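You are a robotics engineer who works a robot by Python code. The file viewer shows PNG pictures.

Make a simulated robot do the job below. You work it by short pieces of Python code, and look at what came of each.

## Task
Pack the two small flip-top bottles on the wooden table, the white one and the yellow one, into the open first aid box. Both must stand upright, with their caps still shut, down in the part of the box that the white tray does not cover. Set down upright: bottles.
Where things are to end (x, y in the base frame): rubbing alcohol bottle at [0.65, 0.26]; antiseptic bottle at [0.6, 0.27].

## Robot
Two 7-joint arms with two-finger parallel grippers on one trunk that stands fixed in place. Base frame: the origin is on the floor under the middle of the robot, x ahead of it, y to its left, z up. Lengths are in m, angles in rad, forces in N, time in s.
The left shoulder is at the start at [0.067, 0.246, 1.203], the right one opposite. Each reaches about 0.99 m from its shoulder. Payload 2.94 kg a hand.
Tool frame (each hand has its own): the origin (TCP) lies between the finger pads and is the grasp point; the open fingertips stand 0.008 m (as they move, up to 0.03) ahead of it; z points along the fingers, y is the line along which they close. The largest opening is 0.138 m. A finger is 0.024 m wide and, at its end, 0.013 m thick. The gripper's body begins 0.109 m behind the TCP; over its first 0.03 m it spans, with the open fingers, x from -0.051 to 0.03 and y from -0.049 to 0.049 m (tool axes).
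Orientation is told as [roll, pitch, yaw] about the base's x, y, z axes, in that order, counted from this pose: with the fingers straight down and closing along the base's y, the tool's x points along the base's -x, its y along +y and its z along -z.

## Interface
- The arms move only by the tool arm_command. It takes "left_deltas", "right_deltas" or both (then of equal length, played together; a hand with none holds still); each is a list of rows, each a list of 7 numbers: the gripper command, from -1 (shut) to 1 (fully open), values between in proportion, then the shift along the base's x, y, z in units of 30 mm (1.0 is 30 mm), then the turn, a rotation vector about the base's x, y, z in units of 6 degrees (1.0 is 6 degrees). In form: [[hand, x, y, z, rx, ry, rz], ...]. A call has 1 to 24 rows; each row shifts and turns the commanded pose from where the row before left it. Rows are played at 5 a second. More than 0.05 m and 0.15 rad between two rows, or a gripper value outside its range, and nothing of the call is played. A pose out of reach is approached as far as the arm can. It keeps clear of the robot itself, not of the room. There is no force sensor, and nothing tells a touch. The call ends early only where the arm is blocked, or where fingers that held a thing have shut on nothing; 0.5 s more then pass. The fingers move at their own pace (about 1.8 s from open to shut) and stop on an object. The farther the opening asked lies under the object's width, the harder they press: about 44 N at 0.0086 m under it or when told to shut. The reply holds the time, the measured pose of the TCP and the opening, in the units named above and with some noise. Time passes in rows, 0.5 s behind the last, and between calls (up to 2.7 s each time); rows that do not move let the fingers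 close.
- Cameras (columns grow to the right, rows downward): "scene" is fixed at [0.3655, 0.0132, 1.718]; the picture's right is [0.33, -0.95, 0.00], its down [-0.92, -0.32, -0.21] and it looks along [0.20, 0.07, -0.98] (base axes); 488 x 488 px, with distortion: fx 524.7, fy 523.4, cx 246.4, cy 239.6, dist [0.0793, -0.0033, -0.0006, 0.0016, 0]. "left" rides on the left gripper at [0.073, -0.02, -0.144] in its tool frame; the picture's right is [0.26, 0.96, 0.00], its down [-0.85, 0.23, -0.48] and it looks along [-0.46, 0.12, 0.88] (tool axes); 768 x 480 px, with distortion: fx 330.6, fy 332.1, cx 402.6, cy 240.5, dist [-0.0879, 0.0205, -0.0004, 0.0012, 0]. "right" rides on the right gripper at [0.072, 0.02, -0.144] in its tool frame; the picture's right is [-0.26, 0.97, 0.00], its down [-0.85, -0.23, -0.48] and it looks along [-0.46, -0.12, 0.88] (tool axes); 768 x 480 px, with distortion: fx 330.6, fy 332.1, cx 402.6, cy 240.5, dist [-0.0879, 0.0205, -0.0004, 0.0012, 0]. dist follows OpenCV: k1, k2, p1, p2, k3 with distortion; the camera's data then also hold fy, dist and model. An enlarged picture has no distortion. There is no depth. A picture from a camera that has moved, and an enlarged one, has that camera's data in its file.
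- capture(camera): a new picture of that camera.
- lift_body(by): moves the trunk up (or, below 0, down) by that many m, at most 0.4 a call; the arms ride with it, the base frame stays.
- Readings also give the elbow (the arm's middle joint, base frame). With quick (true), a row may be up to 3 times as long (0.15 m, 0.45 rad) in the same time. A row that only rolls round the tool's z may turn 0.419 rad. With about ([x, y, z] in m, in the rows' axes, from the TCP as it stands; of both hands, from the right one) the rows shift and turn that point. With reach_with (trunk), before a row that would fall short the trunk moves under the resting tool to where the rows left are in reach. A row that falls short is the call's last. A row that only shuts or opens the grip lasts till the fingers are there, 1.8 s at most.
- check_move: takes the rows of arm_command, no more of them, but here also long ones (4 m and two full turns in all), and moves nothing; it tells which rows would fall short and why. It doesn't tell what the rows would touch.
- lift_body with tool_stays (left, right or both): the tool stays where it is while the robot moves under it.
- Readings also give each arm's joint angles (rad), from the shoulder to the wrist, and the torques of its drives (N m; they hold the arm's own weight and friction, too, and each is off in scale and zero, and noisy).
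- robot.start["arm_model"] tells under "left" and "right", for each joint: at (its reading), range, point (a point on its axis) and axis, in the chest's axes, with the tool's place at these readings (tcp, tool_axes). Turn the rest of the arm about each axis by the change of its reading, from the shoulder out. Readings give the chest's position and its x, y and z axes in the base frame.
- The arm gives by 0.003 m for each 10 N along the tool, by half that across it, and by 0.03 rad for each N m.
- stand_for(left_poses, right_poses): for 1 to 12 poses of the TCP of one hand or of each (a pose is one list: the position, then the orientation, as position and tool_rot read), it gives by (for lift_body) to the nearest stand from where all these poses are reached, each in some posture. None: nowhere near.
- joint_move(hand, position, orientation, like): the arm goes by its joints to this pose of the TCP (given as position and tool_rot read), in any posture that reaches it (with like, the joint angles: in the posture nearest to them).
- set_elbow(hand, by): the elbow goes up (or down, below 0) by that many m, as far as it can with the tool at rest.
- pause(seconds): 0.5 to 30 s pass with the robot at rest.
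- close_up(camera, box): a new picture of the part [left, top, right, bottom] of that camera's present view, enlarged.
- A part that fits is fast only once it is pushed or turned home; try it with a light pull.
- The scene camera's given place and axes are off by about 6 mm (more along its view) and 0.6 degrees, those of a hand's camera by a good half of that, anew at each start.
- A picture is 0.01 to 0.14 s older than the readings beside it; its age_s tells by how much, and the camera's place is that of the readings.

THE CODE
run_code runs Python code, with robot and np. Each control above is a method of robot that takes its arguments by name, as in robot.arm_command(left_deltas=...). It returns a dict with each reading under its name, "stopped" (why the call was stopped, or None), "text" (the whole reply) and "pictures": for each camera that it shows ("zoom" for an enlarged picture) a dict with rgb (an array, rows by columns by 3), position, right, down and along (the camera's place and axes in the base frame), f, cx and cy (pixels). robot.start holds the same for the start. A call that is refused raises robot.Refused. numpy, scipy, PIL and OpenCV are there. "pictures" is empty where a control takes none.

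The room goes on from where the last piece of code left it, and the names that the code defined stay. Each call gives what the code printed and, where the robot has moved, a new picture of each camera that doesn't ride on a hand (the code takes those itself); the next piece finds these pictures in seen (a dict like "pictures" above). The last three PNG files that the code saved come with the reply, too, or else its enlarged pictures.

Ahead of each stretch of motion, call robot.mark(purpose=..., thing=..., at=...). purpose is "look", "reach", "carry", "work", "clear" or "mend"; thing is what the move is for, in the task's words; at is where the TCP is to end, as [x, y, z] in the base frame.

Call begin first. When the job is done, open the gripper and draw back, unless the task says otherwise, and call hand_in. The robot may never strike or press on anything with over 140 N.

Request:
begin()

```text
The code runs in /workdir/runs/start0.
t: 0.0
left_position: [0.5576, 0.3708, 1.0104]
left_tool_rot: [-0.001, 0.001, 0.0]
left_gripper_width: 0.1381
left_joint angles: [1.063, 1.33, -0.726, 1.965, 1.628, -1.758, 0.866]
left_joint torques: [18.94, 13.54, 12.93, 3.28, -1.15, 0.08, -0.11]
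left_elbow: [0.2617, 0.5671, 1.2005]
right_position: [0.6941, -0.1385, 1.0741]
right_tool_rot: [0.0, 0.0, -0.002]
right_gripper_width: 0.138
right_joint angles: [1.478, 0.651, -0.82, 1.37, 1.429, -1.962, 0.969]
right_joint torques: [26.0, 8.73, 9.79, 1.88, -1.19, 0.23, 0.06]
right_elbow: [0.4322, -0.3495, 1.2033]
trunk travel left (down, up): [-0.366, 0.368]
chest position: [0.0277, -0.0003, 1.1962]
chest axes: [[0.9972, -0.0002, -0.0753], [0.0002, 1.0, -0.0002], [0.0753, 0.0002, 0.9972]]
at 0 s; pictures: scene
```

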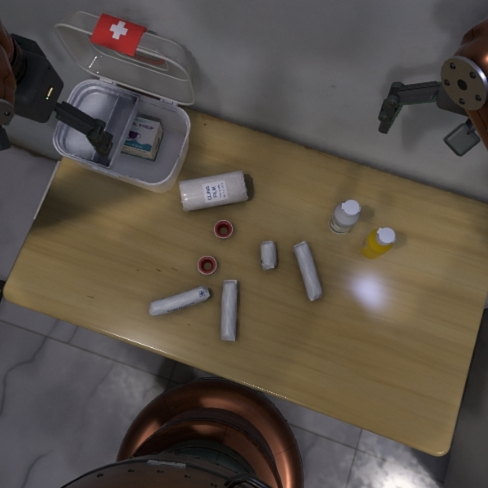

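```python
from PIL import Image
import cv2
print(robot.start.keys())
print(robot.start['arm_model'])
s=robot.start['pictures']['scene']
print({k:v for k,v in s.items() if k!='rgb'})
def save(p,n): Image.fromarray(np.asarray(p['rgb']).astype(np.uint8)).save(n)
z1=robot.close_up(camera='scene',box=[40,10,220,190]); z1=z1['pictures']['zoom']
z2=robot.close_up(camera='scene',box=[315,185,410,280]); z2=z2['pictures']['zoom']
print(z1['rgb'].shape,{k:v for k,v in z1.items() if k!='rgb'})
save(z1,'z1.png');save(z2,'z2.png')
```

```text
dict_keys(['stopped', 'text', 't', 'left_position', 'left_tool_rot', 'left_gripper_width', 'left_joint angles', 'left_joint torques', 'left_elbow', 'right_position', 'right_tool_rot', 'right_gripper_width', 'right_joint angles', 'right_joint torques', 'right_elbow', 'trunk travel left (down, up)', 'chest position', 'chest axes', 'pictures', 'arm_model'])
{'left': {'at': [1.06221, 1.32942, -0.72606, 1.96576, 1.62822, -1.7579, 0.86568], 'range': [[-1.15192, 2.96706], [-0.40143, 2.56563], [-2.56563, 2.56563], [0.03491, 2.51327], [-2.86234, 2.86234], [-2.00713, 2.00713], [-3.00197, 3.00197]], 'point': [[0.0195, 0.1747, 0.0002], [0.0386, 0.2453, 0.0109], [0.0892, 0.3456, 0.0124], [0.2344, 0.5657, 0.0243], [0.3268, 0.5038, 0.0536], [0.5226, 0.3705, 0.1122], [0.5267, 0.3705, 0.0573]], 'axis': [[0.0001, -0.9553, -0.2957], [0.4866, -0.2583, 0.8346], [-0.4501, -0.8929, -0.0139], [0.2369, -0.1044, -0.9659], [-0.6216, 0.7478, -0.2333], [-0.759, -0.6486, -0.0567], [-0.0747, 0.0003, 0.9972]], 'slides': [False, False, False, False, False, False, False], 'tcp': [0.5418, 0.3705, -0.1441], 'tool_axes': [[-0.9972, -0.0006, -0.0747], [-0.0006, 1.0, -0.0003], [0.0747, -0.0003, -0.9972]]}, 'right': {'at': [1.47812, 0.65066, -0.81978, 1.36973, 1.42942, -1.96192, 0.96831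], 'range': [[-1.15192, 2.96706], [-0.40143, 2.56563], [-2.56563, 2.56563], [0.03491, 2.51327], [-2.86234, 2.86234], [-2.00713, 2.00713], [-3.00197, 3.00197]], 'point': [[0.0195, -0.1752, 0.0001], [0.0413, -0.2433, 0.019], [0.1463, -0.283, 0.0211], [0.4013, -0.3488, 0.0395], [0.4829, -0.2809, 0.0838], [0.6527, -0.139, 0.1865], [0.6569, -0.139, 0.1316]], 'axis': [[-0.0001, -0.9554, 0.2953], [-0.0921, -0.2941, -0.9513], [0.9351, -0.3539, 0.0189], [-0.1662, -0.3909, 0.9053], [0.4935, 0.7619, 0.4195], [0.8218, -0.5664, 0.062], [0.0752, 0.0001, -0.9972]], 'slides': [False, False, False, False, False, False, False], 'tcp': [0.6721, -0.139, -0.0698], 'tool_axes': [[-0.9972, -0.0003, -0.0752], [-0.0003, 1.0, 0.0], [0.0752, 0.0001, -0.9972]]}}
{'position': array([0.3655, 0.0132, 1.718 ]), 'right': array([ 0.3269, -0.9451,  0.    ]), 'down': array([-0.9241, -0.3196, -0.2098]), 'along': array([ 0.1982,  0.0686, -0.9778]), 'f': 524.7, 'cx': 246.4, 'cy': 239.6, 'fy': 523.4, 'dist': array([ 0.0793, -0.0033, -0.0006,  0.0016,  0.    ]), 'model': 'radial', 'age_s': 0.081}
(488, 488, 3) {'position': array([0.3655, 0.0132, 1.718 ]), 'right': array([ 0.3269, -0.9451,  0.    ]), 'down': array([-0.9241, -0.3196, -0.2098]), 'along': array([ 0.1982,  0.0686, -0.9778]), 'f': 1437.9, 'cx': 559.6, 'cy': 621.8, 'age_s': 0.081}
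at 0 s; pictures: z1.png, z2.png
```

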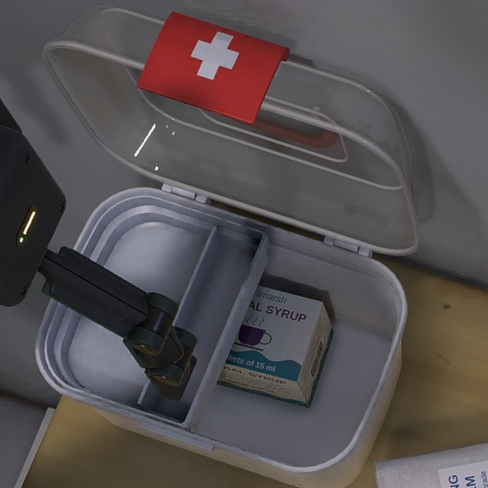

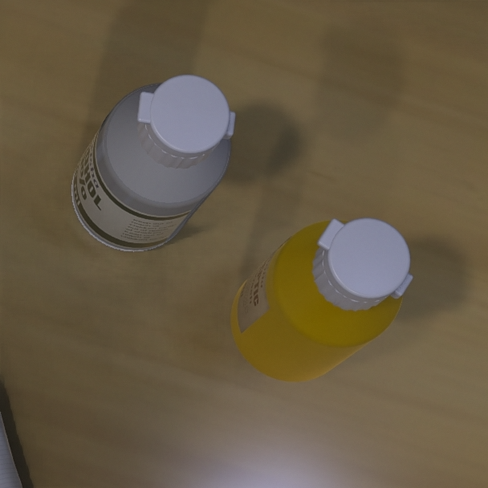

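```python
l0=robot.capture(camera='left')['pictures']['left'];r0=robot.capture(camera='right')['pictures']['right']
save(l0,'l0.png');save(r0,'r0.png')
print({k:v for k,v in l0.items() if k!='rgb'});print({k:v for k,v in r0.items() if k!='rgb'})
```

```text
{'position': array([0.4837, 0.3508, 1.1544]), 'right': array([-2.620e-01,  9.651e-01,  5.000e-04]), 'down': array([0.8492, 0.2302, 0.4753]), 'along': array([ 0.4585,  0.125 , -0.8798]), 'f': 330.6, 'cx': 402.6, 'cy': 240.5, 'fy': 332.1, 'dist': array([-0.0879,  0.0205, -0.0004,  0.0012,  0.    ]), 'model': 'radial', 'age_s': 0.04}
{'position': array([ 0.6205, -0.1197,  1.2197]), 'right': array([0.2611, 0.9653, 0.0015]), 'down': array([ 0.8485, -0.2303,  0.4764]), 'along': array([ 0.4602, -0.123 , -0.8792]), 'f': 330.6, 'cx': 402.6, 'cy': 240.5, 'fy': 332.1, 'dist': array([-0.0879,  0.0205, -0.0004,  0.0012,  0.    ]), 'model': 'radial', 'age_s': 0.041}
at 0 s; pictures: l0.png, r0.png
```

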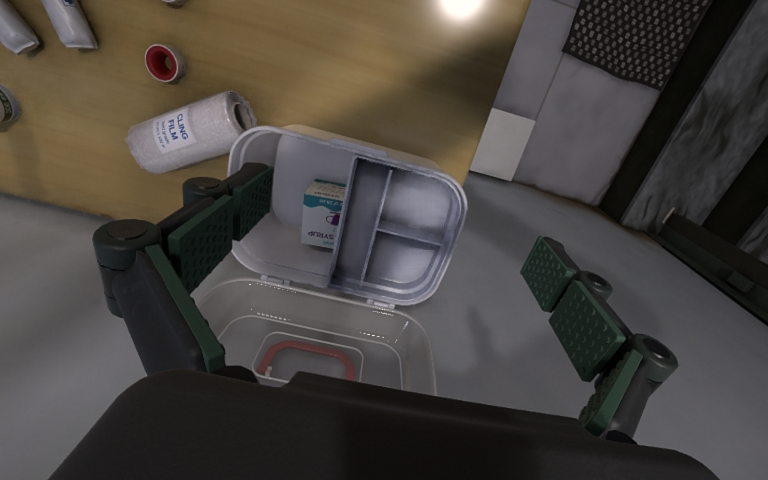

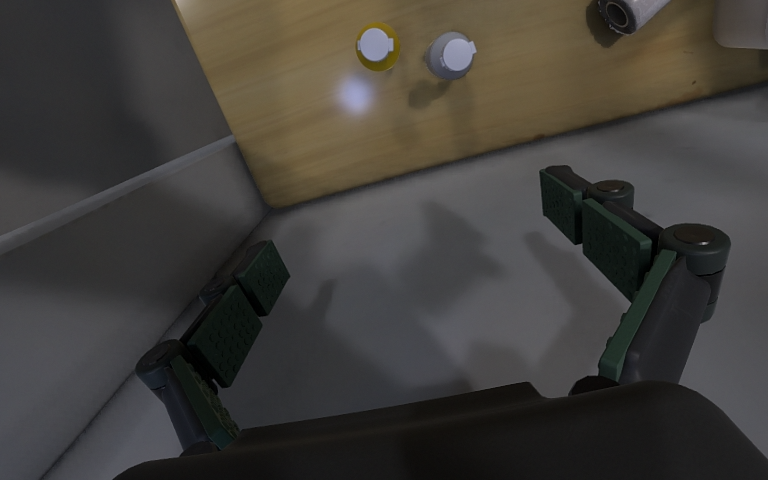

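```python
zl=robot.close_up(camera='left',box=[205,110,405,310])['pictures']['zoom']
zr=robot.close_up(camera='right',box=[340,0,500,100])['pictures']['zoom']
save(zl,'zl.png');save(zr,'zr.png')
for p in (zl,zr,z2): print(p['rgb'].shape,{k:v for k,v in p.items() if k!='rgb'})
```

```text
(480, 768, 3) {'position': array([0.4837, 0.3508, 1.1544]), 'right': array([-2.620e-01,  9.651e-01,  5.000e-04]), 'down': array([0.8492, 0.2302, 0.4753]), 'along': array([ 0.4585,  0.125 , -0.8798]), 'f': 764.3, 'cx': 620.3, 'cy': 314.0, 'age_s': 0.04}
(480, 768, 3) {'position': array([ 0.6205, -0.1197,  1.2197]), 'right': array([0.2611, 0.9653, 0.0015]), 'down': array([ 0.8485, -0.2303,  0.4764]), 'along': array([ 0.4602, -0.123 , -0.8792]), 'f': 1448.7, 'cx': 304.5, 'cy': 1102.3, 'age_s': 0.041}
(488, 488, 3) {'position': array([0.3655, 0.0132, 1.718 ]), 'right': array([ 0.3269, -0.9451,  0.    ]), 'down': array([-0.9241, -0.3196, -0.2098]), 'along': array([ 0.1982,  0.0686, -0.9778]), 'f': 2695.2, 'cx': -348.2, 'cy': 280.2, 'age_s': 0.081}
at 0 s; pictures: zl.png, zr.png
```

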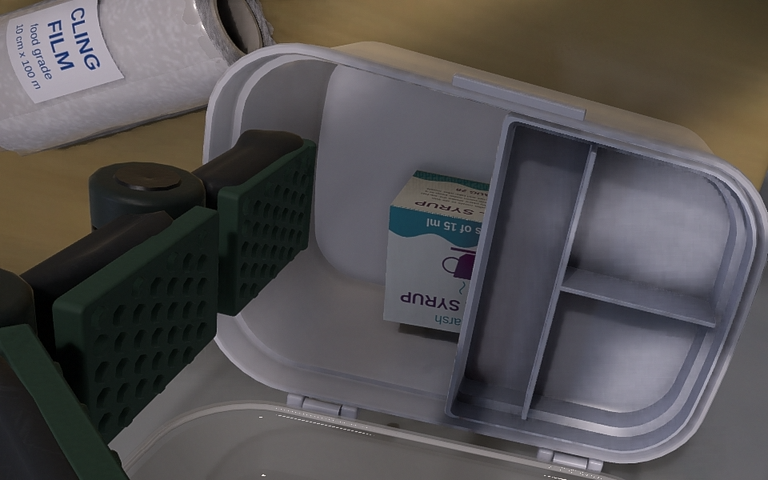

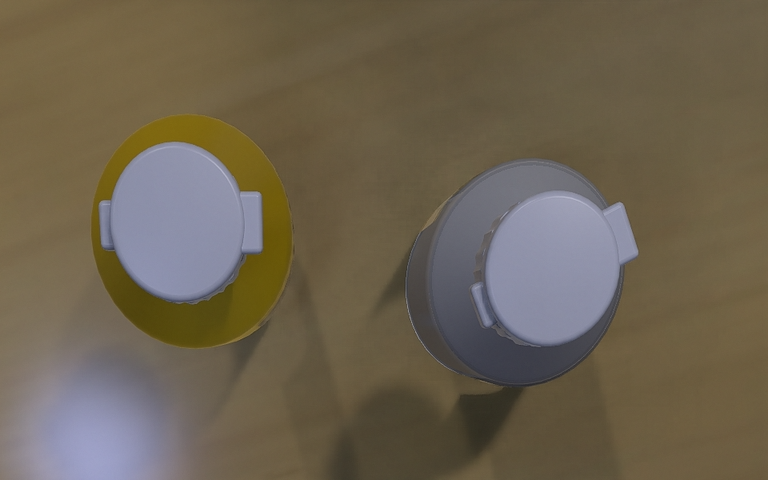

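```python
def ray(p,uv):
    u,v=uv
    if 'dist' in p and p.get('dist') is not None:
        K=np.array([[p['f'],0,p['cx']],[0,p['fy'],p['cy']],[0,0,1]])
        x,y=cv2.undistortPoints(np.array([[[u,v]]],float),K,np.array(p['dist'],float))[0,0]
    else:
        x=(u-p['cx'])/p['f'];y=(v-p['cy'])/p['f']
    d=x*np.array(p['right'])+y*np.array(p['down'])+np.array(p['along'])
    return np.array(p['position'],float),d/np.linalg.norm(d)
def tri(*obs):
    A=np.zeros((3,3));b=np.zeros(3);rs=[]
    for p,uv in obs:
        o,d=ray(p,uv);M=np.eye(3)-np.outer(d,d);A+=M;b+=M@o;rs.append((o,M))
    X=np.linalg.solve(A,b)
    return X.round(4),[round(float(np.linalg.norm(M@(X-o))),4) for o,M in rs]
def onz(p,uv,z):
    o,d=ray(p,uv);return (o+d*(z-o[2])/d[2]).round(4)
def proj(p,X):
    X=np.atleast_2d(X)-p['position']
    C=np.stack([X@p['right'],X@p['down'],X@p['along']],1)
    if 'dist' in p and p.get('dist') is not None:
        K=np.array([[p['f'],0,p['cx']],[0,p['fy'],p['cy']],[0,0,1]])
        return cv2.projectPoints(C,np.zeros(3),np.zeros(3),K,np.array(p['dist'],float))[0][:,0]
    return np.stack([p['cx']+p['f']*C[:,0]/C[:,2],p['cy']+p['f']*C[:,1]/C[:,2]],1)
print('white cap',tri((z2,(190,114)),(zr,(552,268))))
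print('yellow cap',tri((z2,(369,258)),(zr,(177,221))))
print('white tab',tri((z2,(140,107)),(zr,(630,229))))
print('yellow tab',tri((z2,(325,232)),(zr,(262,222))))
# box
print('carton far-right top',tri((z1,(323,302)),(zl,(384,320))))
print('carton near-right top',tri((z1,(298,381)),(zl,(390,206))))
print('carton near-right bottom',tri((z1,(309,407)),(zl,(415,171))))
print('tray far corner',tri((z1,(266,234)),(zl,(448,416))))
print('tray near corner',tri((z1,(187,428)),(zl,(508,117))))
print('divider far',tri((z1,(215,227)),(zl,(525,418))))
print('hinge r',tri((z1,(347,245)),(zl,(322,408))))
print('hinge l',tri((z1,(185,193)),(zl,(570,461))))
print('table spot',tri((z1,(446,307)),(r0,(694,82))))
```

```text
white cap (array([ 0.6269, -0.0721,  0.924 ]), [0.0036, 0.0036])
yellow cap (array([ 0.6016, -0.1346,  0.9289]), [0.0021, 0.0021])
white tab (array([ 0.6248, -0.0573,  0.921 ]), [0.0036, 0.0036])
yellow tab (array([ 0.6056, -0.1204,  0.926 ]), [0.0023, 0.0023])
carton far-right top (array([0.6913, 0.29  , 0.8333]), [0.0069, 0.0069])
carton near-right top (array([0.6319, 0.2855, 0.8368]), [0.0078, 0.0078])
carton near-right bottom (array([0.63  , 0.2856, 0.7934]), [0.0081, 0.0081])
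tray far corner (array([0.7135, 0.3315, 0.8644]), [0.0054, 0.0054])
tray near corner (array([0.5698, 0.3296, 0.8722]), [0.0075, 0.0075])
divider far (array([0.7105, 0.3672, 0.857 ]), [0.0054, 0.0054])
hinge r (array([0.7185, 0.2766, 0.8732]), [0.0063, 0.0063])
hinge l (array([0.7262, 0.3935, 0.8605]), [0.0044, 0.0044])
table spot (array([0.7267, 0.2203, 0.8047]), [0.0058, 0.0058])
at 0 s; pictures: none, as the robot has not moved
```

```python
za=robot.close_up(camera='scene',box=[105,95,205,195])['pictures']['zoom']
zb=robot.close_up(camera='scene',box=[170,160,330,320])['pictures']['zoom']
zc=robot.close_up(camera='left',box=[0,0,290,182])['pictures']['zoom']
def save2(p,n,k=2): Image.fromarray(np.asarray(p['rgb']).astype(np.uint8)).resize((p['rgb'].shape[1]*k,p['rgb'].shape[0]*k),Image.BICUBIC).save(n)
save2(za,'za.png');save2(zb,'zb.png');save(zc,'zc.png')
for yaw in (-1.57,0,1.57):
    print(yaw,robot.stand_for(left_poses=[[0.627,-0.072,0.89,0,0,yaw],[0.60,-0.135,0.89,0,0,yaw],[0.60,-0.135,1.0,0,0,yaw],[0.65,0.26,0.89,0,0,yaw],[0.65,0.26,1.0,0,0,yaw]])['text'])
    print(yaw,'R',robot.stand_for(right_poses=[[0.627,-0.072,0.89,0,0,yaw],[0.60,-0.135,0.89,0,0,yaw],[0.60,-0.135,1.0,0,0,yaw],[0.65,0.26,0.89,0,0,yaw],[0.65,0.26,1.0,0,0,yaw]])['text'])
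for z in (0.95,1.0,1.03,1.06): print(z,onz(z1,(200,104),z),onz(z1,(230,32),z),onz(z1,(300,118),z))
```

```text
-1.57 by: -0.3
-1.57 R by: None
0 by: -0.3
0 R by: None
1.57 by: -0.3
1.57 R by: None
0.95 [0.7479 0.3707 0.95  ] [0.7981 0.3718 0.95  ] [0.7587 0.3115 0.95  ]
1.0 [0.723  0.3475 1.    ] [0.7699 0.3484 1.    ] [0.7331 0.2921 1.    ]
1.03 [0.708  0.3335 1.03  ] [0.753  0.3344 1.03  ] [0.7177 0.2804 1.03  ]
1.06 [0.6931 0.3195 1.06  ] [0.7361 0.3204 1.06  ] [0.7024 0.2688 1.06  ]
at 0 s; pictures: scene, za.png, zb.png, zc.png
```

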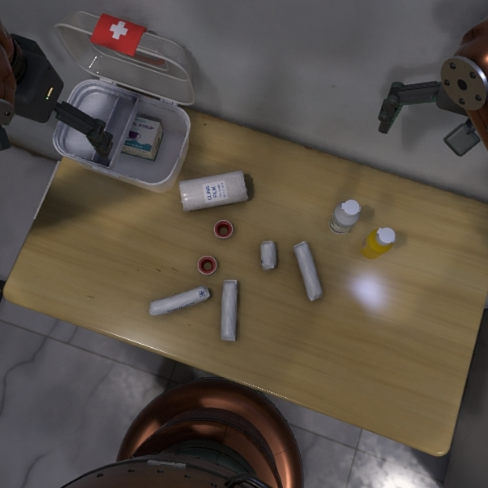

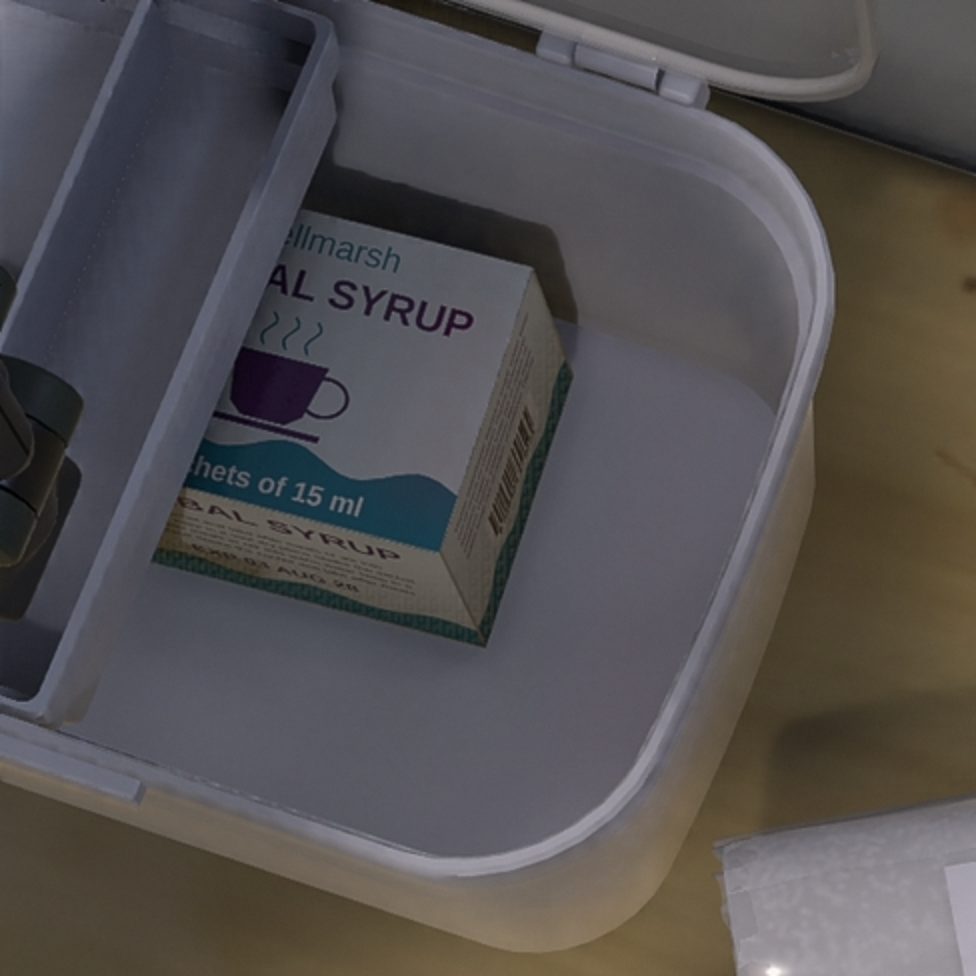

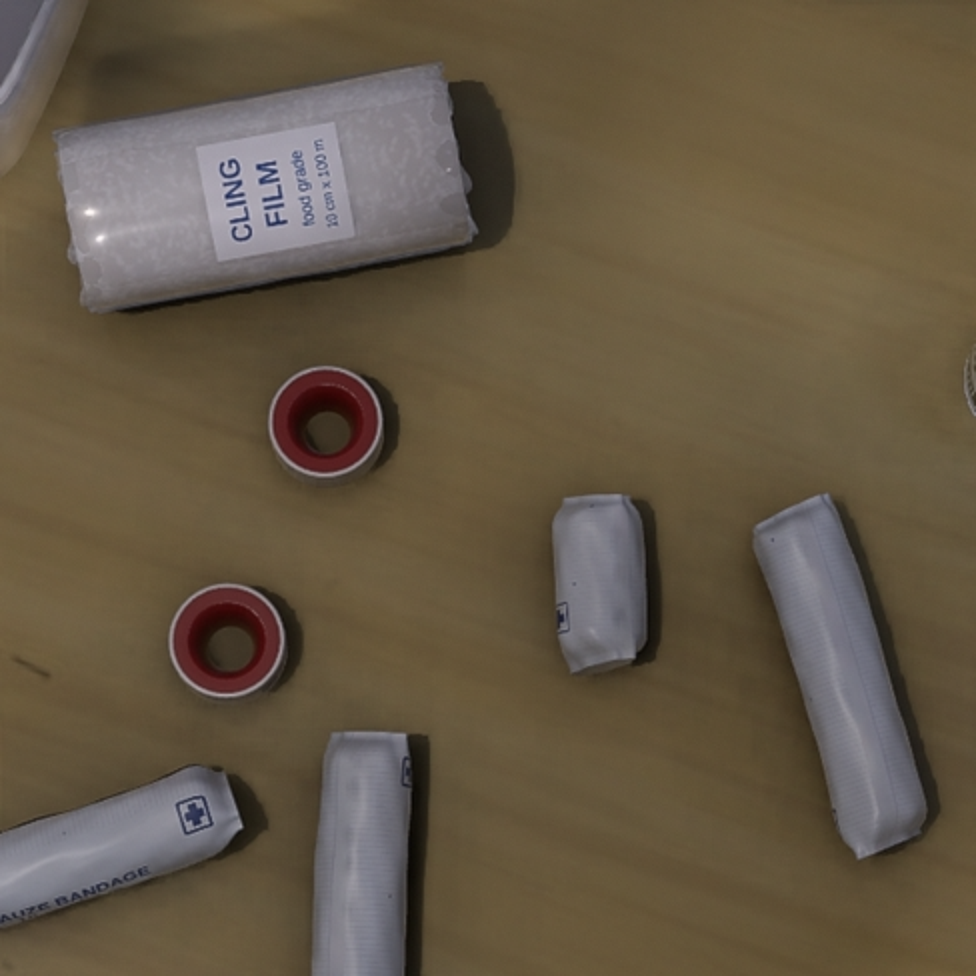

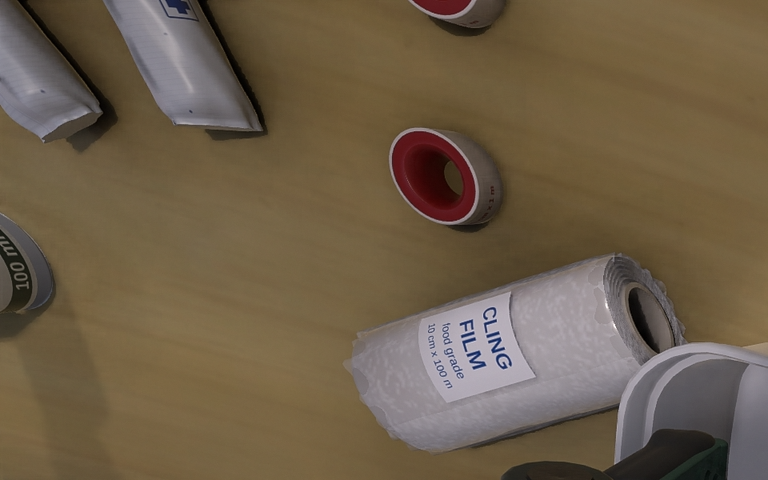

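```python
for yaw in (-1.57,-0.8,0):
    for P in ([0.627,-0.072,0.89],[0.627,-0.072,1.0],[0.60,-0.135,0.89],[0.60,-0.135,1.0],[0.65,0.26,0.89],[0.65,0.26,1.0],[0.6,0.27,0.89],[0.6,0.27,1.0]):
        print(yaw,P,'L',robot.stand_for(left_poses=[P+[0,0,yaw]])['text'],'| R',robot.stand_for(right_poses=[P+[0,0,-yaw]])['text'])
p0=np.array(robot.start['left_position'])
for P in ([0.627,-0.072,0.89],[0.60,-0.135,0.89]):
    d=(np.array(P)-p0)/0.03
    print(robot.check_move(left_deltas=[[1,d[0]/10,d[1]/10,0,0,0,-1.5]]*10+[[1,0,0,d[2]/4,0,0,0]]*4)['text'])
```

```text
-1.57 [0.627, -0.072, 0.89] L by: -0.3 | R by: 0.0
-1.57 [0.627, -0.072, 1.0] L by: -0.3 | R by: 0.0
-1.57 [0.6, -0.135, 0.89] L by: -0.3 | R by: 0.0
-1.57 [0.6, -0.135, 1.0] L by: 0.1 | R by: 0.0
-1.57 [0.65, 0.26, 0.89] L by: 0.0 | R by: None
-1.57 [0.65, 0.26, 1.0] L by: 0.0 | R by: None
-1.57 [0.6, 0.27, 0.89] L by: 0.0 | R by: None
-1.57 [0.6, 0.27, 1.0] L by: 0.0 | R by: None
-0.8 [0.627, -0.072, 0.89] L by: -0.3 | R by: 0.0
-0.8 [0.627, -0.072, 1.0] L by: -0.2 | R by: 0.0
-0.8 [0.6, -0.135, 0.89] L by: -0.3 | R by: 0.0
-0.8 [0.6, -0.135, 1.0] L by: -0.2 | R by: 0.0
-0.8 [0.65, 0.26, 0.89] L by: 0.0 | R by: None
-0.8 [0.65, 0.26, 1.0] L by: 0.0 | R by: None
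-0.8 [0.6, 0.27, 0.89] L by: 0.0 | R by: None
-0.8 [0.6, 0.27, 1.0] L by: 0.0 | R by: None
0 [0.627, -0.072, 0.89] L by: -0.3 | R by: 0.0
0 [0.627, -0.072, 1.0] L by: -0.3 | R by: 0.0
0 [0.6, -0.135, 0.89] L by: -0.3 | R by: 0.0
0 [0.6, -0.135, 1.0] L by: 0.1 | R by: 0.0
0 [0.65, 0.26, 0.89] L by: 0.0 | R by: None
0 [0.65, 0.26, 1.0] L by: 0.0 | R by: None
0 [0.6, 0.27, 0.89] L by: 0.0 | R by: None
0 [0.6, 0.27, 1.0] L by: 0.0 | R by: None
left hand would fall short: row 10, 11, 12, 13, 14 (row 10: the arm would meet the other arm; short by 0.017 m and 0.052 rad; another posture of the arm reaches the last pose; with reach_with the robot looks for a place from which the rows are in reach)
left hand would fall short: row 9, 10, 11, 12, 13, 14 (row 9: the arm would meet the other arm; short by 0.025 m and 0.087 rad; another posture of the arm reaches the last pose; with reach_with the robot looks for a place from which the rows are in reach)
at 0 s; pictures: scene
```

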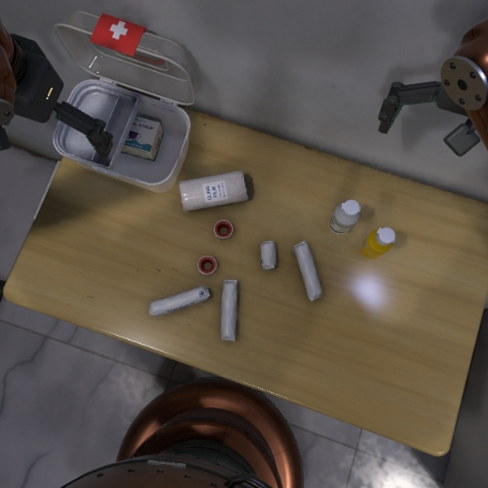

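```python
s0=seen['scene']
for uv in [(447,455),(487,300),(3,293),(62,160),(200,112),(487,205)]: print('scene',uv,onz(s0,uv,0.8))
for uv in [(270,208),(235,140),(172,0),(768,83)]: print('right',uv,onz(r0,uv,0.8))
for z in (0.8,0.9,1.0,1.1,1.15): print(z,onz(r0,(0,243),z),onz(r0,(40,480),z))
pr=np.array(robot.start['right_position'])
# option L
for P in ([0.627,-0.072,0.89],[0.60,-0.135,0.89]):
    d=(np.array(P)-p0)/0.03
    for Q in ([0.6,-0.36,1.07],[0.45,-0.36,1.07],[0.35,-0.33,1.07]):
        e=(np.array(Q)-pr)/0.03
        print('L',P,Q,robot.check_move(left_deltas=[[1,d[0]/10,d[1]/10,0,0,0,-1.5]]*10+[[1,0,0,d[2]/4,0,0,0]]*4,right_deltas=[[1,*(e/10),0,0,0]]*10+[[1,0,0,0,0,0,0]]*4)['text'])
# option R
for yaw in (0,1.0,1.5):
  for P in ([0.65,0.26,0.89],[0.60,0.27,0.89]):
    d=(np.array(P)-pr)/0.03
    e=(np.array([0.45,0.55,1.01])-p0)/0.03
    print('R',yaw,P,robot.check_move(right_deltas=[[1,d[0]/10,d[1]/10,-0.2,0,0,yaw]]*10+[[1,0,0,(d[2]+2)/4,0,0,0]]*4,left_deltas=[[1,*(e/10),0,0,0]]*10+[[1,0,0,0,0,0,0]]*4)['text'])
zr2=robot.close_up(camera='right',box=[0,0,400,250])['pictures']['zoom']
a=np.asarray(zr2['rgb']).astype(float);Image.fromarray((255*(a/255)**0.6).astype(np.uint8)).save('zr2.png')
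zr3=robot.close_up(camera='right',box=[520,0,768,155])['pictures']['zoom'];save(zr3,'zr3.png')
a=np.asarray(s0['rgb']).astype(float);Image.fromarray((255*(a/255)**0.7).astype(np.uint8)).resize((976,976),Image.BICUBIC).save('s0.png')
```

```text
scene (447, 455) [ 0.3211 -0.3431  0.8   ]
scene (487, 300) [ 0.5859 -0.347   0.8   ]
scene (3, 293) [0.3249 0.4437 0.8   ]
scene (62, 160) [0.5823 0.4455 0.8   ]
scene (200, 112) [0.7552 0.2403 0.8   ]
scene (487, 205) [ 0.7514 -0.3069  0.8   ]
right (270, 208) [ 0.7425 -0.3432  0.8   ]
right (235, 140) [ 0.6444 -0.3468  0.8   ]
right (172, 0) [ 0.4858 -0.3451  0.8   ]
right (768, 83) [0.7457 0.3145 0.8   ]
0.8 [ 0.676  -0.8026  0.8   ] [ 1.31   -1.3655  0.8   ]
0.9 [ 0.6627 -0.6399  0.9   ] [ 1.1457 -1.0687  0.9   ]
1.0 [ 0.6495 -0.4772  1.    ] [ 0.9814 -0.7718  1.    ]
1.1 [ 0.6363 -0.3145  1.1   ] [ 0.8172 -0.475   1.1   ]
1.15 [ 0.6297 -0.2331  1.15  ] [ 0.735  -0.3266  1.15  ]
L [0.627, -0.072, 0.89] [0.6, -0.36, 1.07] every row is in reach
L [0.627, -0.072, 0.89] [0.45, -0.36, 1.07] every row is in reach
L [0.627, -0.072, 0.89] [0.35, -0.33, 1.07] right hand would fall short: row 10, 11, 12, 13, 14 (row 10: joint 4, 6 at its end (1 is at the shoulder); short by 0.022 m and 0.0 rad; another posture of the arm reaches the last pose; with reach_with the robot looks for a place from which the rows are in reach)
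L [0.6, -0.135, 0.89] [0.6, -0.36, 1.07] every row is in reach
L [0.6, -0.135, 0.89] [0.45, -0.36, 1.07] every row is in reach
L [0.6, -0.135, 0.89] [0.35, -0.33, 1.07] right hand would fall short: row 10, 11, 12, 13, 14 (row 10: joint 4, 6 at its end (1 is at the shoulder); short by 0.022 m and 0.0 rad; another posture of the arm reaches the last pose; with reach_with the robot looks for a place from which the rows are in reach)
R 0 [0.65, 0.26, 0.89] right hand would fall short: row 9, 10 (row 9: the arm is stretched; short by 0.019 m and 0.0 rad; the last pose is in reach with the trunk moved by -0.3 m; with reach_with the robot looks for a place from which the rows are in reach)
R 0 [0.6, 0.27, 0.89] right hand would fall short: row 14 (row 14: the arm is stretched; short by 0.01 m and 0.0 rad; the last pose is in reach with the trunk moved by -0.3 m; with reach_with the robot looks for a place from which the rows are in reach)
R 1.0 [0.65, 0.26, 0.89] right hand would fall short: row 9, 10 (row 9: the arm is stretched; short by 0.019 m and 0.052 rad; the last pose is in reach with the trunk moved by -0.15 m; with reach_with the robot looks for a place from which the rows are in reach)
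R 1.0 [0.6, 0.27, 0.89] right hand would fall short: row 14 (row 14: the arm is stretched; short by 0.01 m and 0.0 rad; the last pose is in reach with the trunk moved by -0.05 m; with reach_with the robot looks for a place from which the rows are in reach)
R 1.5 [0.65, 0.26, 0.89] right hand would fall short: row 9, 10, 11, 12, 13, 14 (row 9: the arm is stretched; short by 0.021 m and 0.07 rad; the last pose is in reach with the trunk moved by -0.15 m; with reach_with the robot looks for a place from which the rows are in reach)
R 1.5 [0.6, 0.27, 0.89] right hand would fall short: row 14 (row 14: the arm is stretched; short by 0.02 m and 0.0 rad; the last pose is in reach with the trunk moved by -0.05 m; with reach_with the robot looks for a place from which the rows are in reach)
at 0 s; pictures: scene, zr2.png, zr3.png, s0.png
```

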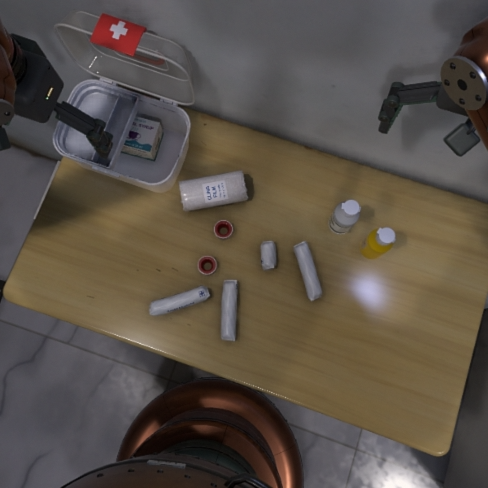

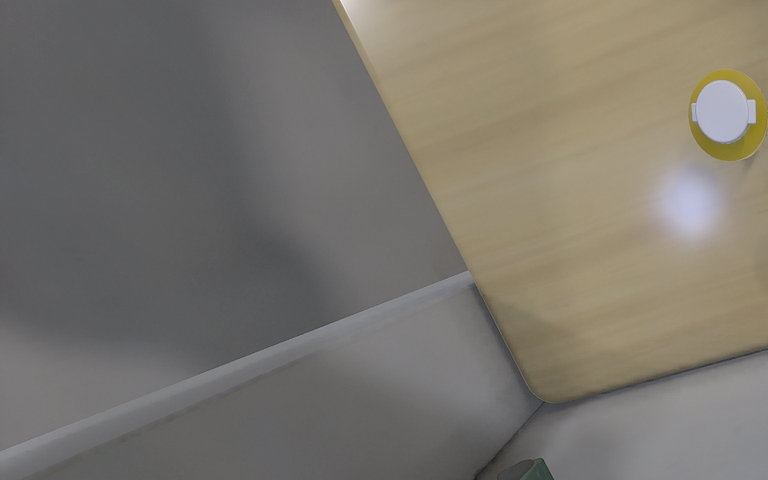

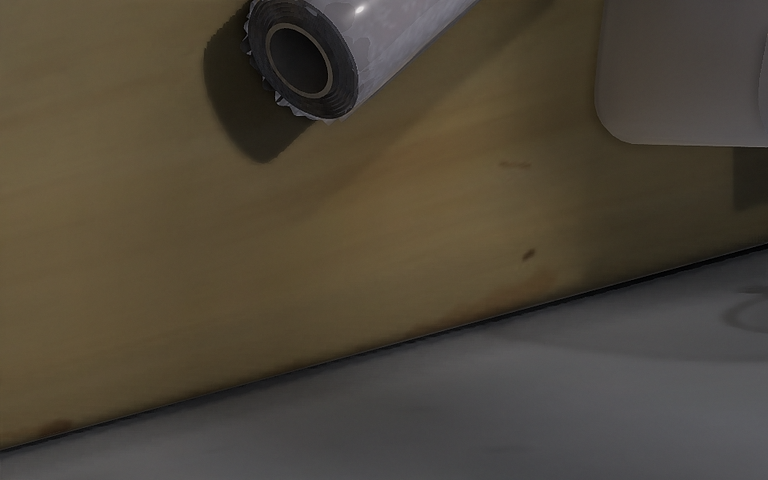

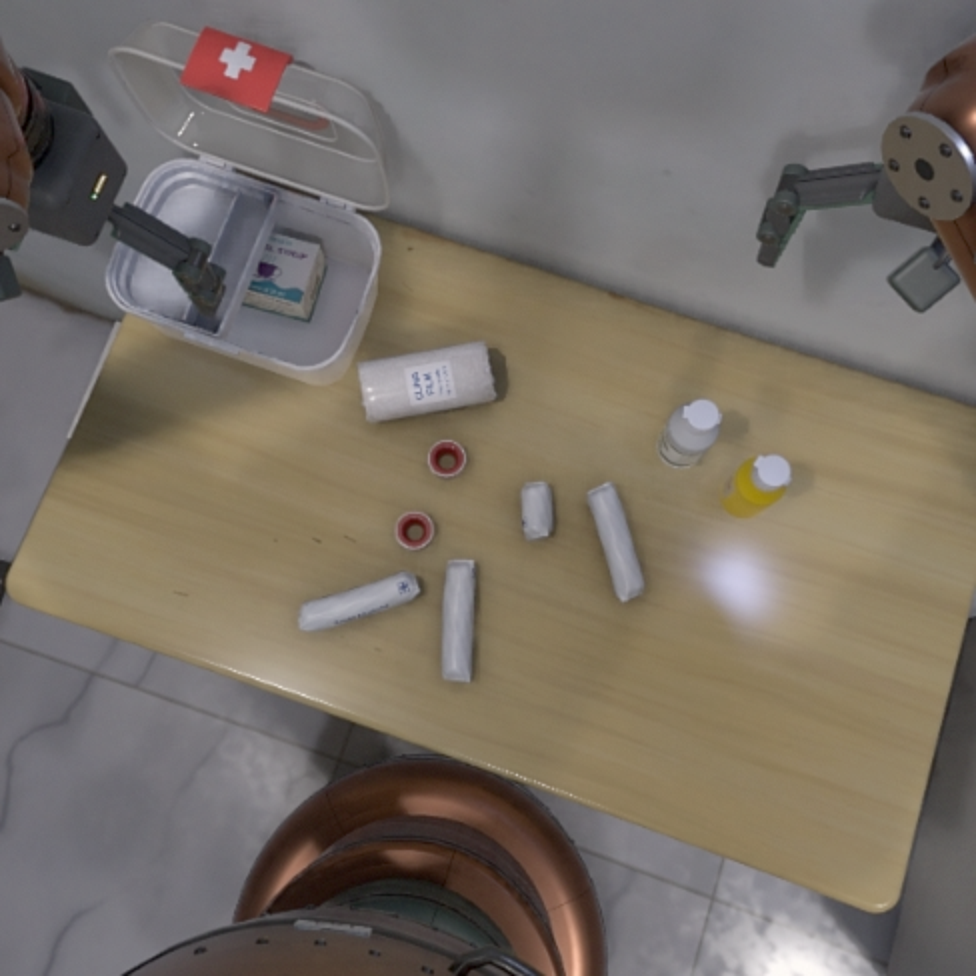

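```python
def gam(p,n,g=0.6,k=1):
    a=np.asarray(p['rgb']).astype(float);im=Image.fromarray((255*(a/255)**g).astype(np.uint8))
    im.resize((im.width*k,im.height*k),Image.BICUBIC).save(n)
zd=robot.close_up(camera='scene',box=[290,290,488,488])['pictures']['zoom'];gam(zd,'zd.png',0.7,2)
ze=robot.close_up(camera='left',box=[420,0,768,330])['pictures']['zoom'];gam(ze,'ze.png')
for uv in [(0,450),(0,478),(470,270),(470,284),(545,403),(478,478)]:
    o,d=ray(zr2,uv);print(uv,'dx/dy',d[0]/d[1],'dz/dy',d[2]/d[1])
for uv in [(470,172),(600,207)]:print(onz(l0,uv,0))
for uv in [(10,146),(60,160),(447,487),(486,310)]:print(onz(s0,uv,0))
```

```text
(0, 450) dx/dy -0.06611339906313189 dz/dy 0.6246004875063534
(0, 478) dx/dy -0.09455268638000454 dz/dy 0.6034317747186954
(470, 270) dx/dy -0.07465366780766146 dz/dy 1.8614355995391856
(470, 284) dx/dy -0.11079367713418335 dz/dy 1.822088040966642
(545, 403) dx/dy -0.56393379023651 dz/dy 1.9129584793521501
(478, 478) dx/dy -0.5637409693742591 dz/dy 1.3770323713071064
[0.7532 0.6755 0.    ]
[0.7438 1.2139 0.    ]
[0.7592 1.0064 0.    ]
[0.7689 0.8286 0.    ]
[ 0.1968 -0.6735  0.    ]
[ 0.7456 -0.6652  0.    ]
at 0 s; pictures: zd.png, ze.png
```

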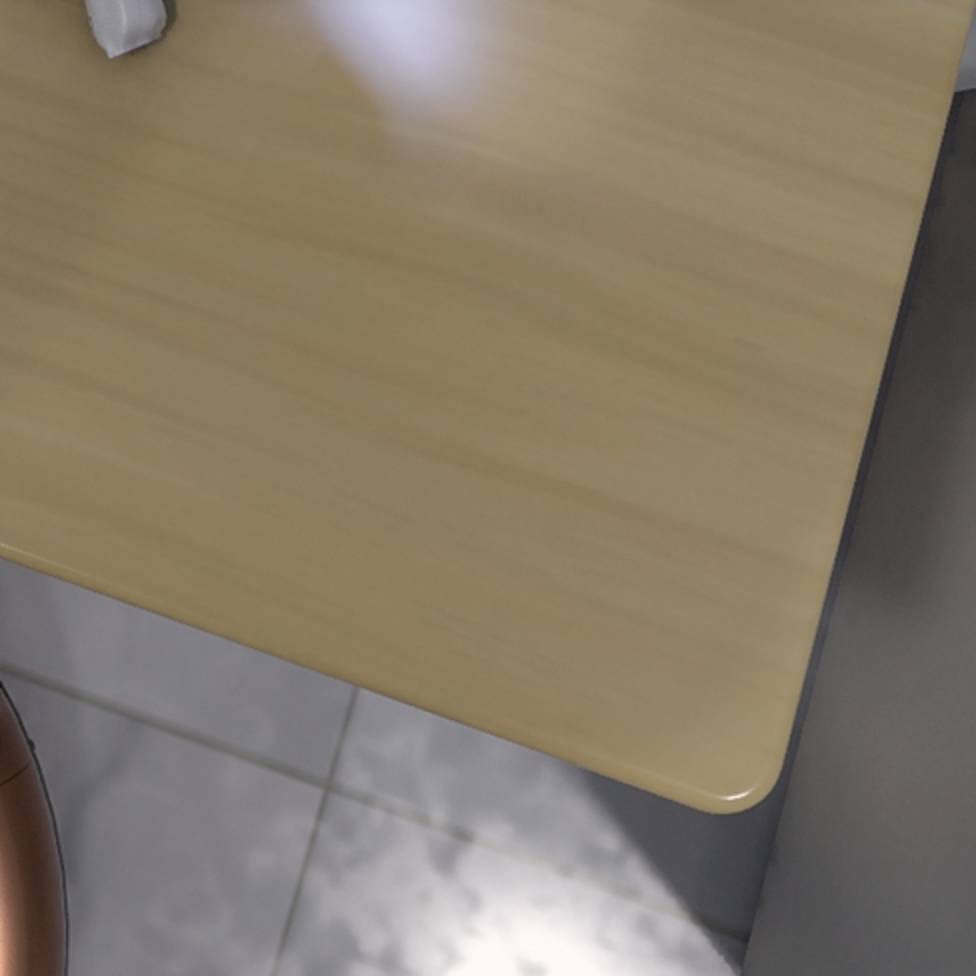

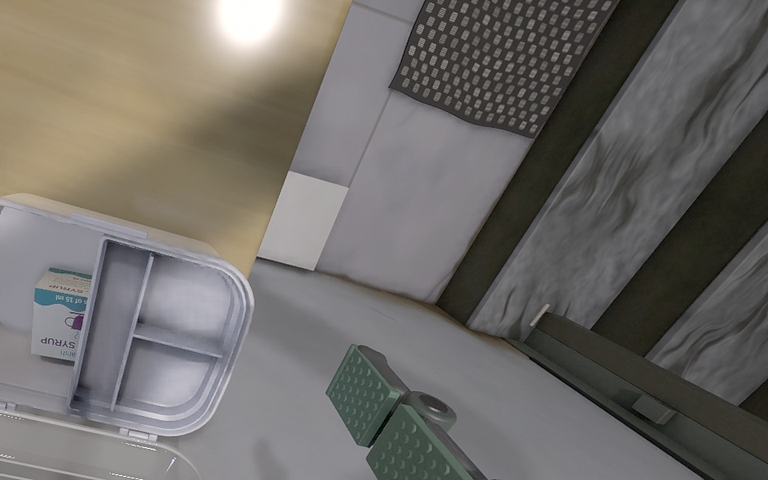

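```python
from scipy.optimize import least_squares
from scipy.spatial.transform import Rotation as Rot
PIC={'z1':(z1,'S','s'),'z2':(z2,'S','s'),'za':(za,'S','s'),'zb':(zb,'S','s'),'s0':(s0,'S','s'),'zl':(zl,'L','l0'),'zc':(zc,'L','l0'),'l0':(l0,'L','l0'),'zr':(zr,'R','r0'),'zr3':(zr3,'R','r0'),'r0':(r0,'R','r0')}
def h(u,v): return ((u+0.5)/2-0.5,(v+0.5)/2-0.5)
OBS={
'wcap':[('z2',(190,114)),('zr',(552,268))],
'ycap':[('z2',(369,258)),('zr',(177,221))],
'cFT':[('za',h(531,267)),('zl',(384,320))],
'cNT':[('za',h(440,551)),('zl',(390,206))],
'cNB':[('za',h(485,646)),('zl',(416,170))],
'lab1':[('zb',h(197,147)),('zc',(535,376))],
'lab2':[('zb',h(333,123)),('zc',(446,402))],
'lab3':[('zb',h(355,235)),('zc',(421,319))],
'lab4':[('zb',h(219,262)),('zc',(511,291))],
'tape':[('zb',h(325,421)),('zc',(433,176))],
'dot1':[('zb',h(591,506)),('zc',(190,111))],
'spot':[('z1',(446,307)),('zr3',(529,255))],
'div':[('z1',(215,227)),('zl',(525,418))],
}
CORR={k:np.zeros(6) for k in 'SLR'};VC={}
def corr(p,c):
    R=np.stack([p['right'],p['down'],p['along']],1)
    q=dict(p);q['position']=np.array(p['position'])+R@c[:3]
    R2=R@Rot.from_rotvec(c[3:]).as_matrix()
    q['right'],q['down'],q['along']=R2.T
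    return q
def cp(n):
    p,c,v=PIC[n];return corr(p,CORR[c]+VC.get(v,0))
def ba(verbose=True):
    global PTS
    names=list(OBS);views=sorted({PIC[n][2] for o in OBS.values() for n,_ in o}-{'s'})
    X0=np.array([tri(*[(cp(n),uv) for n,uv in OBS[k]])[0] for k in names])
    sig={'S':np.array([.004,.004,.007,.007,.007,.007]),'L':np.array([.0022,.0022,.004,.004,.004,.004])};sig['R']=sig['L']
    sv=np.array([.0005]*3+[.001]*3)
    pre=[]
    for i,k in enumerate(names):
        for n,uv in OBS[k]:
            p,c,v=PIC[n];R=np.stack([p['right'],p['down'],p['along']],1);o,d=ray(p,uv);dc=np.linalg.solve(R,d)
            pre.append((i,'SLR'.index(c),views.index(v) if v in views else -1,R,o,dc/np.linalg.norm(dc),max(1.3/p['f'],0.0007),k,n))
    nv=len(views)
    def res(x):
        C=x[:18].reshape(3,6);V=x[18:18+6*nv].reshape(-1,6);X=x[18+6*nv:].reshape(-1,3);r=[]
        for i,ci,vi,R,o,dc,s,_,_ in pre:
            c=C[ci]+(V[vi] if vi>=0 else 0)
            q=Rot.from_rotvec(c[3:]).as_matrix().T@(np.linalg.solve(R,X[i]-o)-c[:3])
            r.append((q/np.linalg.norm(q)-dc)/s)
        return np.concatenate(r+[C[j]/sig[k] for j,k in enumerate('SLR')]+[(V/sv).ravel()])
    sol=least_squares(res,np.concatenate([np.concatenate([CORR[k] for k in 'SLR']),np.zeros(6*nv),X0.ravel()]),loss='soft_l1',f_scale=2,x_scale=0.001)
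    x=sol.x;sd=np.sqrt(np.diag(np.linalg.inv(sol.jac.T@sol.jac)))
    for j,k in enumerate('SLR'):CORR[k]=x[6*j:6*j+6]
    for j,v in enumerate(views):VC[v]=x[18+6*j:24+6*j]
    PTS={k:x[18+6*nv+3*i:21+6*nv+3*i] for i,k in enumerate(names)}
    r=res(x)
    if verbose:
        for k in 'SLR':print(k,(CORR[k]*1000).round(1))
        for v in views:print(v,(VC[v]*1000).round(1))
        for i,k in enumerate(names):
            print(k,PTS[k].round(4),'sd',(1000*sd[18+6*nv+3*i:21+6*nv+3*i]).round(1),[(q[8],round(float(np.linalg.norm(r[3*j:3*j+3])),1)) for j,q in enumerate(pre) if q[0]==i])
ba()
# fingers in the tool frame
def toolR(rpy): return Rot.from_euler('xyz',rpy).as_matrix()@np.diag([-1,1,-1])
for uv in [(124,231),(202,183),(273,168),(271,210),(233,195),(232,240),(660,350),(594,280),(540,237),(521,272)]:
    o,d=ray(l0,uv);o=toolR([0,0,0]).T@(o-p0);d=toolR([0,0,0]).T@d
    print(uv,[(o+d*(x-o[0])/d[0]).round(4) for x in (0.012,-0.012)])
```

```text
S [-1.1  3.6 -4.  -9.6 -3.4 -0.6]
L [-0.7  1.9  2.  -1.7 -0.3 -1.8]
R [-0.  -1.   0.1  1.1 -0.1 -0.7]
l0 [-0.   0.1  0.  -0.1 -0.  -0.1]
r0 [-0.  -0.1  0.   0.1 -0.  -0. ]
wcap [ 0.6236 -0.0717  0.9033] sd [2.7 2.2 7.3] [('z2', 0.2), ('zr', 0.1)]
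ycap [ 0.5979 -0.1379  0.9021] sd [2.5 2.5 7.8] [('z2', 0.2), ('zr', 0.1)]
cFT [0.6799 0.2904 0.8449] sd [3.6 2.3 6.2] [('za', 0.0), ('zl', 0.0)]
cNT [0.6234 0.2861 0.8451] sd [3.2 2.3 6.1] [('za', 0.0), ('zl', 0.0)]
cNB [0.6227 0.286  0.7978] sd [3.3 2.4 6.7] [('za', 0.1), ('zl', 0.1)]
lab1 [0.5967 0.1792 0.8469] sd [2.9 2.1 5.7] [('zb', 0.3), ('zc', 0.2)]
lab2 [0.6163 0.1449 0.8472] sd [3.  2.1 5.7] [('zb', 0.0), ('zc', 0.0)]
lab3 [0.5903 0.1295 0.8342] sd [2.9 2.1 5.8] [('zb', 0.2), ('zc', 0.2)]
lab4 [0.5702 0.1639 0.8336] sd [2.8 2.1 5.8] [('zb', 0.0), ('zc', 0.0)]
tape [0.5409 0.1223 0.8092] sd [2.7 2.1 6. ] [('zb', 0.1), ('zc', 0.1)]
dot1 [0.5414 0.0405 0.8145] sd [2.8 2.2 6. ] [('zb', 0.1), ('zc', 0.1)]
spot [0.7222 0.2242 0.7954] sd [3.8 3.6 8.3] [('z1', 0.1), ('zr3', 0.1)]
div [0.6936 0.3632 0.8765] sd [4.2 2.7 6.4] [('z1', 0.1), ('zl', 0.0)]
(124, 231) [array([ 0.012 , -0.0893, -0.0611]), array([-0.012 , -0.1162, -0.029 ])]
(202, 183) [array([ 0.012 , -0.0888, -0.0172]), array([-0.012 , -0.1155,  0.032 ])]
(273, 168) [array([ 0.012 , -0.0715,  0.0189]), array([-0.012 , -0.0915,  0.0821])]
(271, 210) [array([ 0.012 , -0.0566, -0.0261]), array([-0.012 , -0.0708,  0.0196])]
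(233, 195) [array([ 0.012 , -0.0739, -0.0212]), array([-0.012 , -0.0948,  0.0264])]
(232, 240) [array([ 0.012 , -0.0601, -0.0525]), array([-0.012 , -0.0756, -0.017 ])]
(660, 350) [array([ 0.012 ,  0.0947, -0.0622]), array([-0.012 ,  0.1392, -0.0304])]
(594, 280) [array([ 0.012 ,  0.0908, -0.019 ]), array([-0.012 ,  0.1338,  0.0295])]
(540, 237) [array([0.012 , 0.0766, 0.0175]), array([-0.012 ,  0.114 ,  0.0801])]
(521, 272) [array([ 0.012,  0.049, -0.028]), array([-0.012 ,  0.0758,  0.0169])]
at 0 s; pictures: none, as the robot has not moved
```

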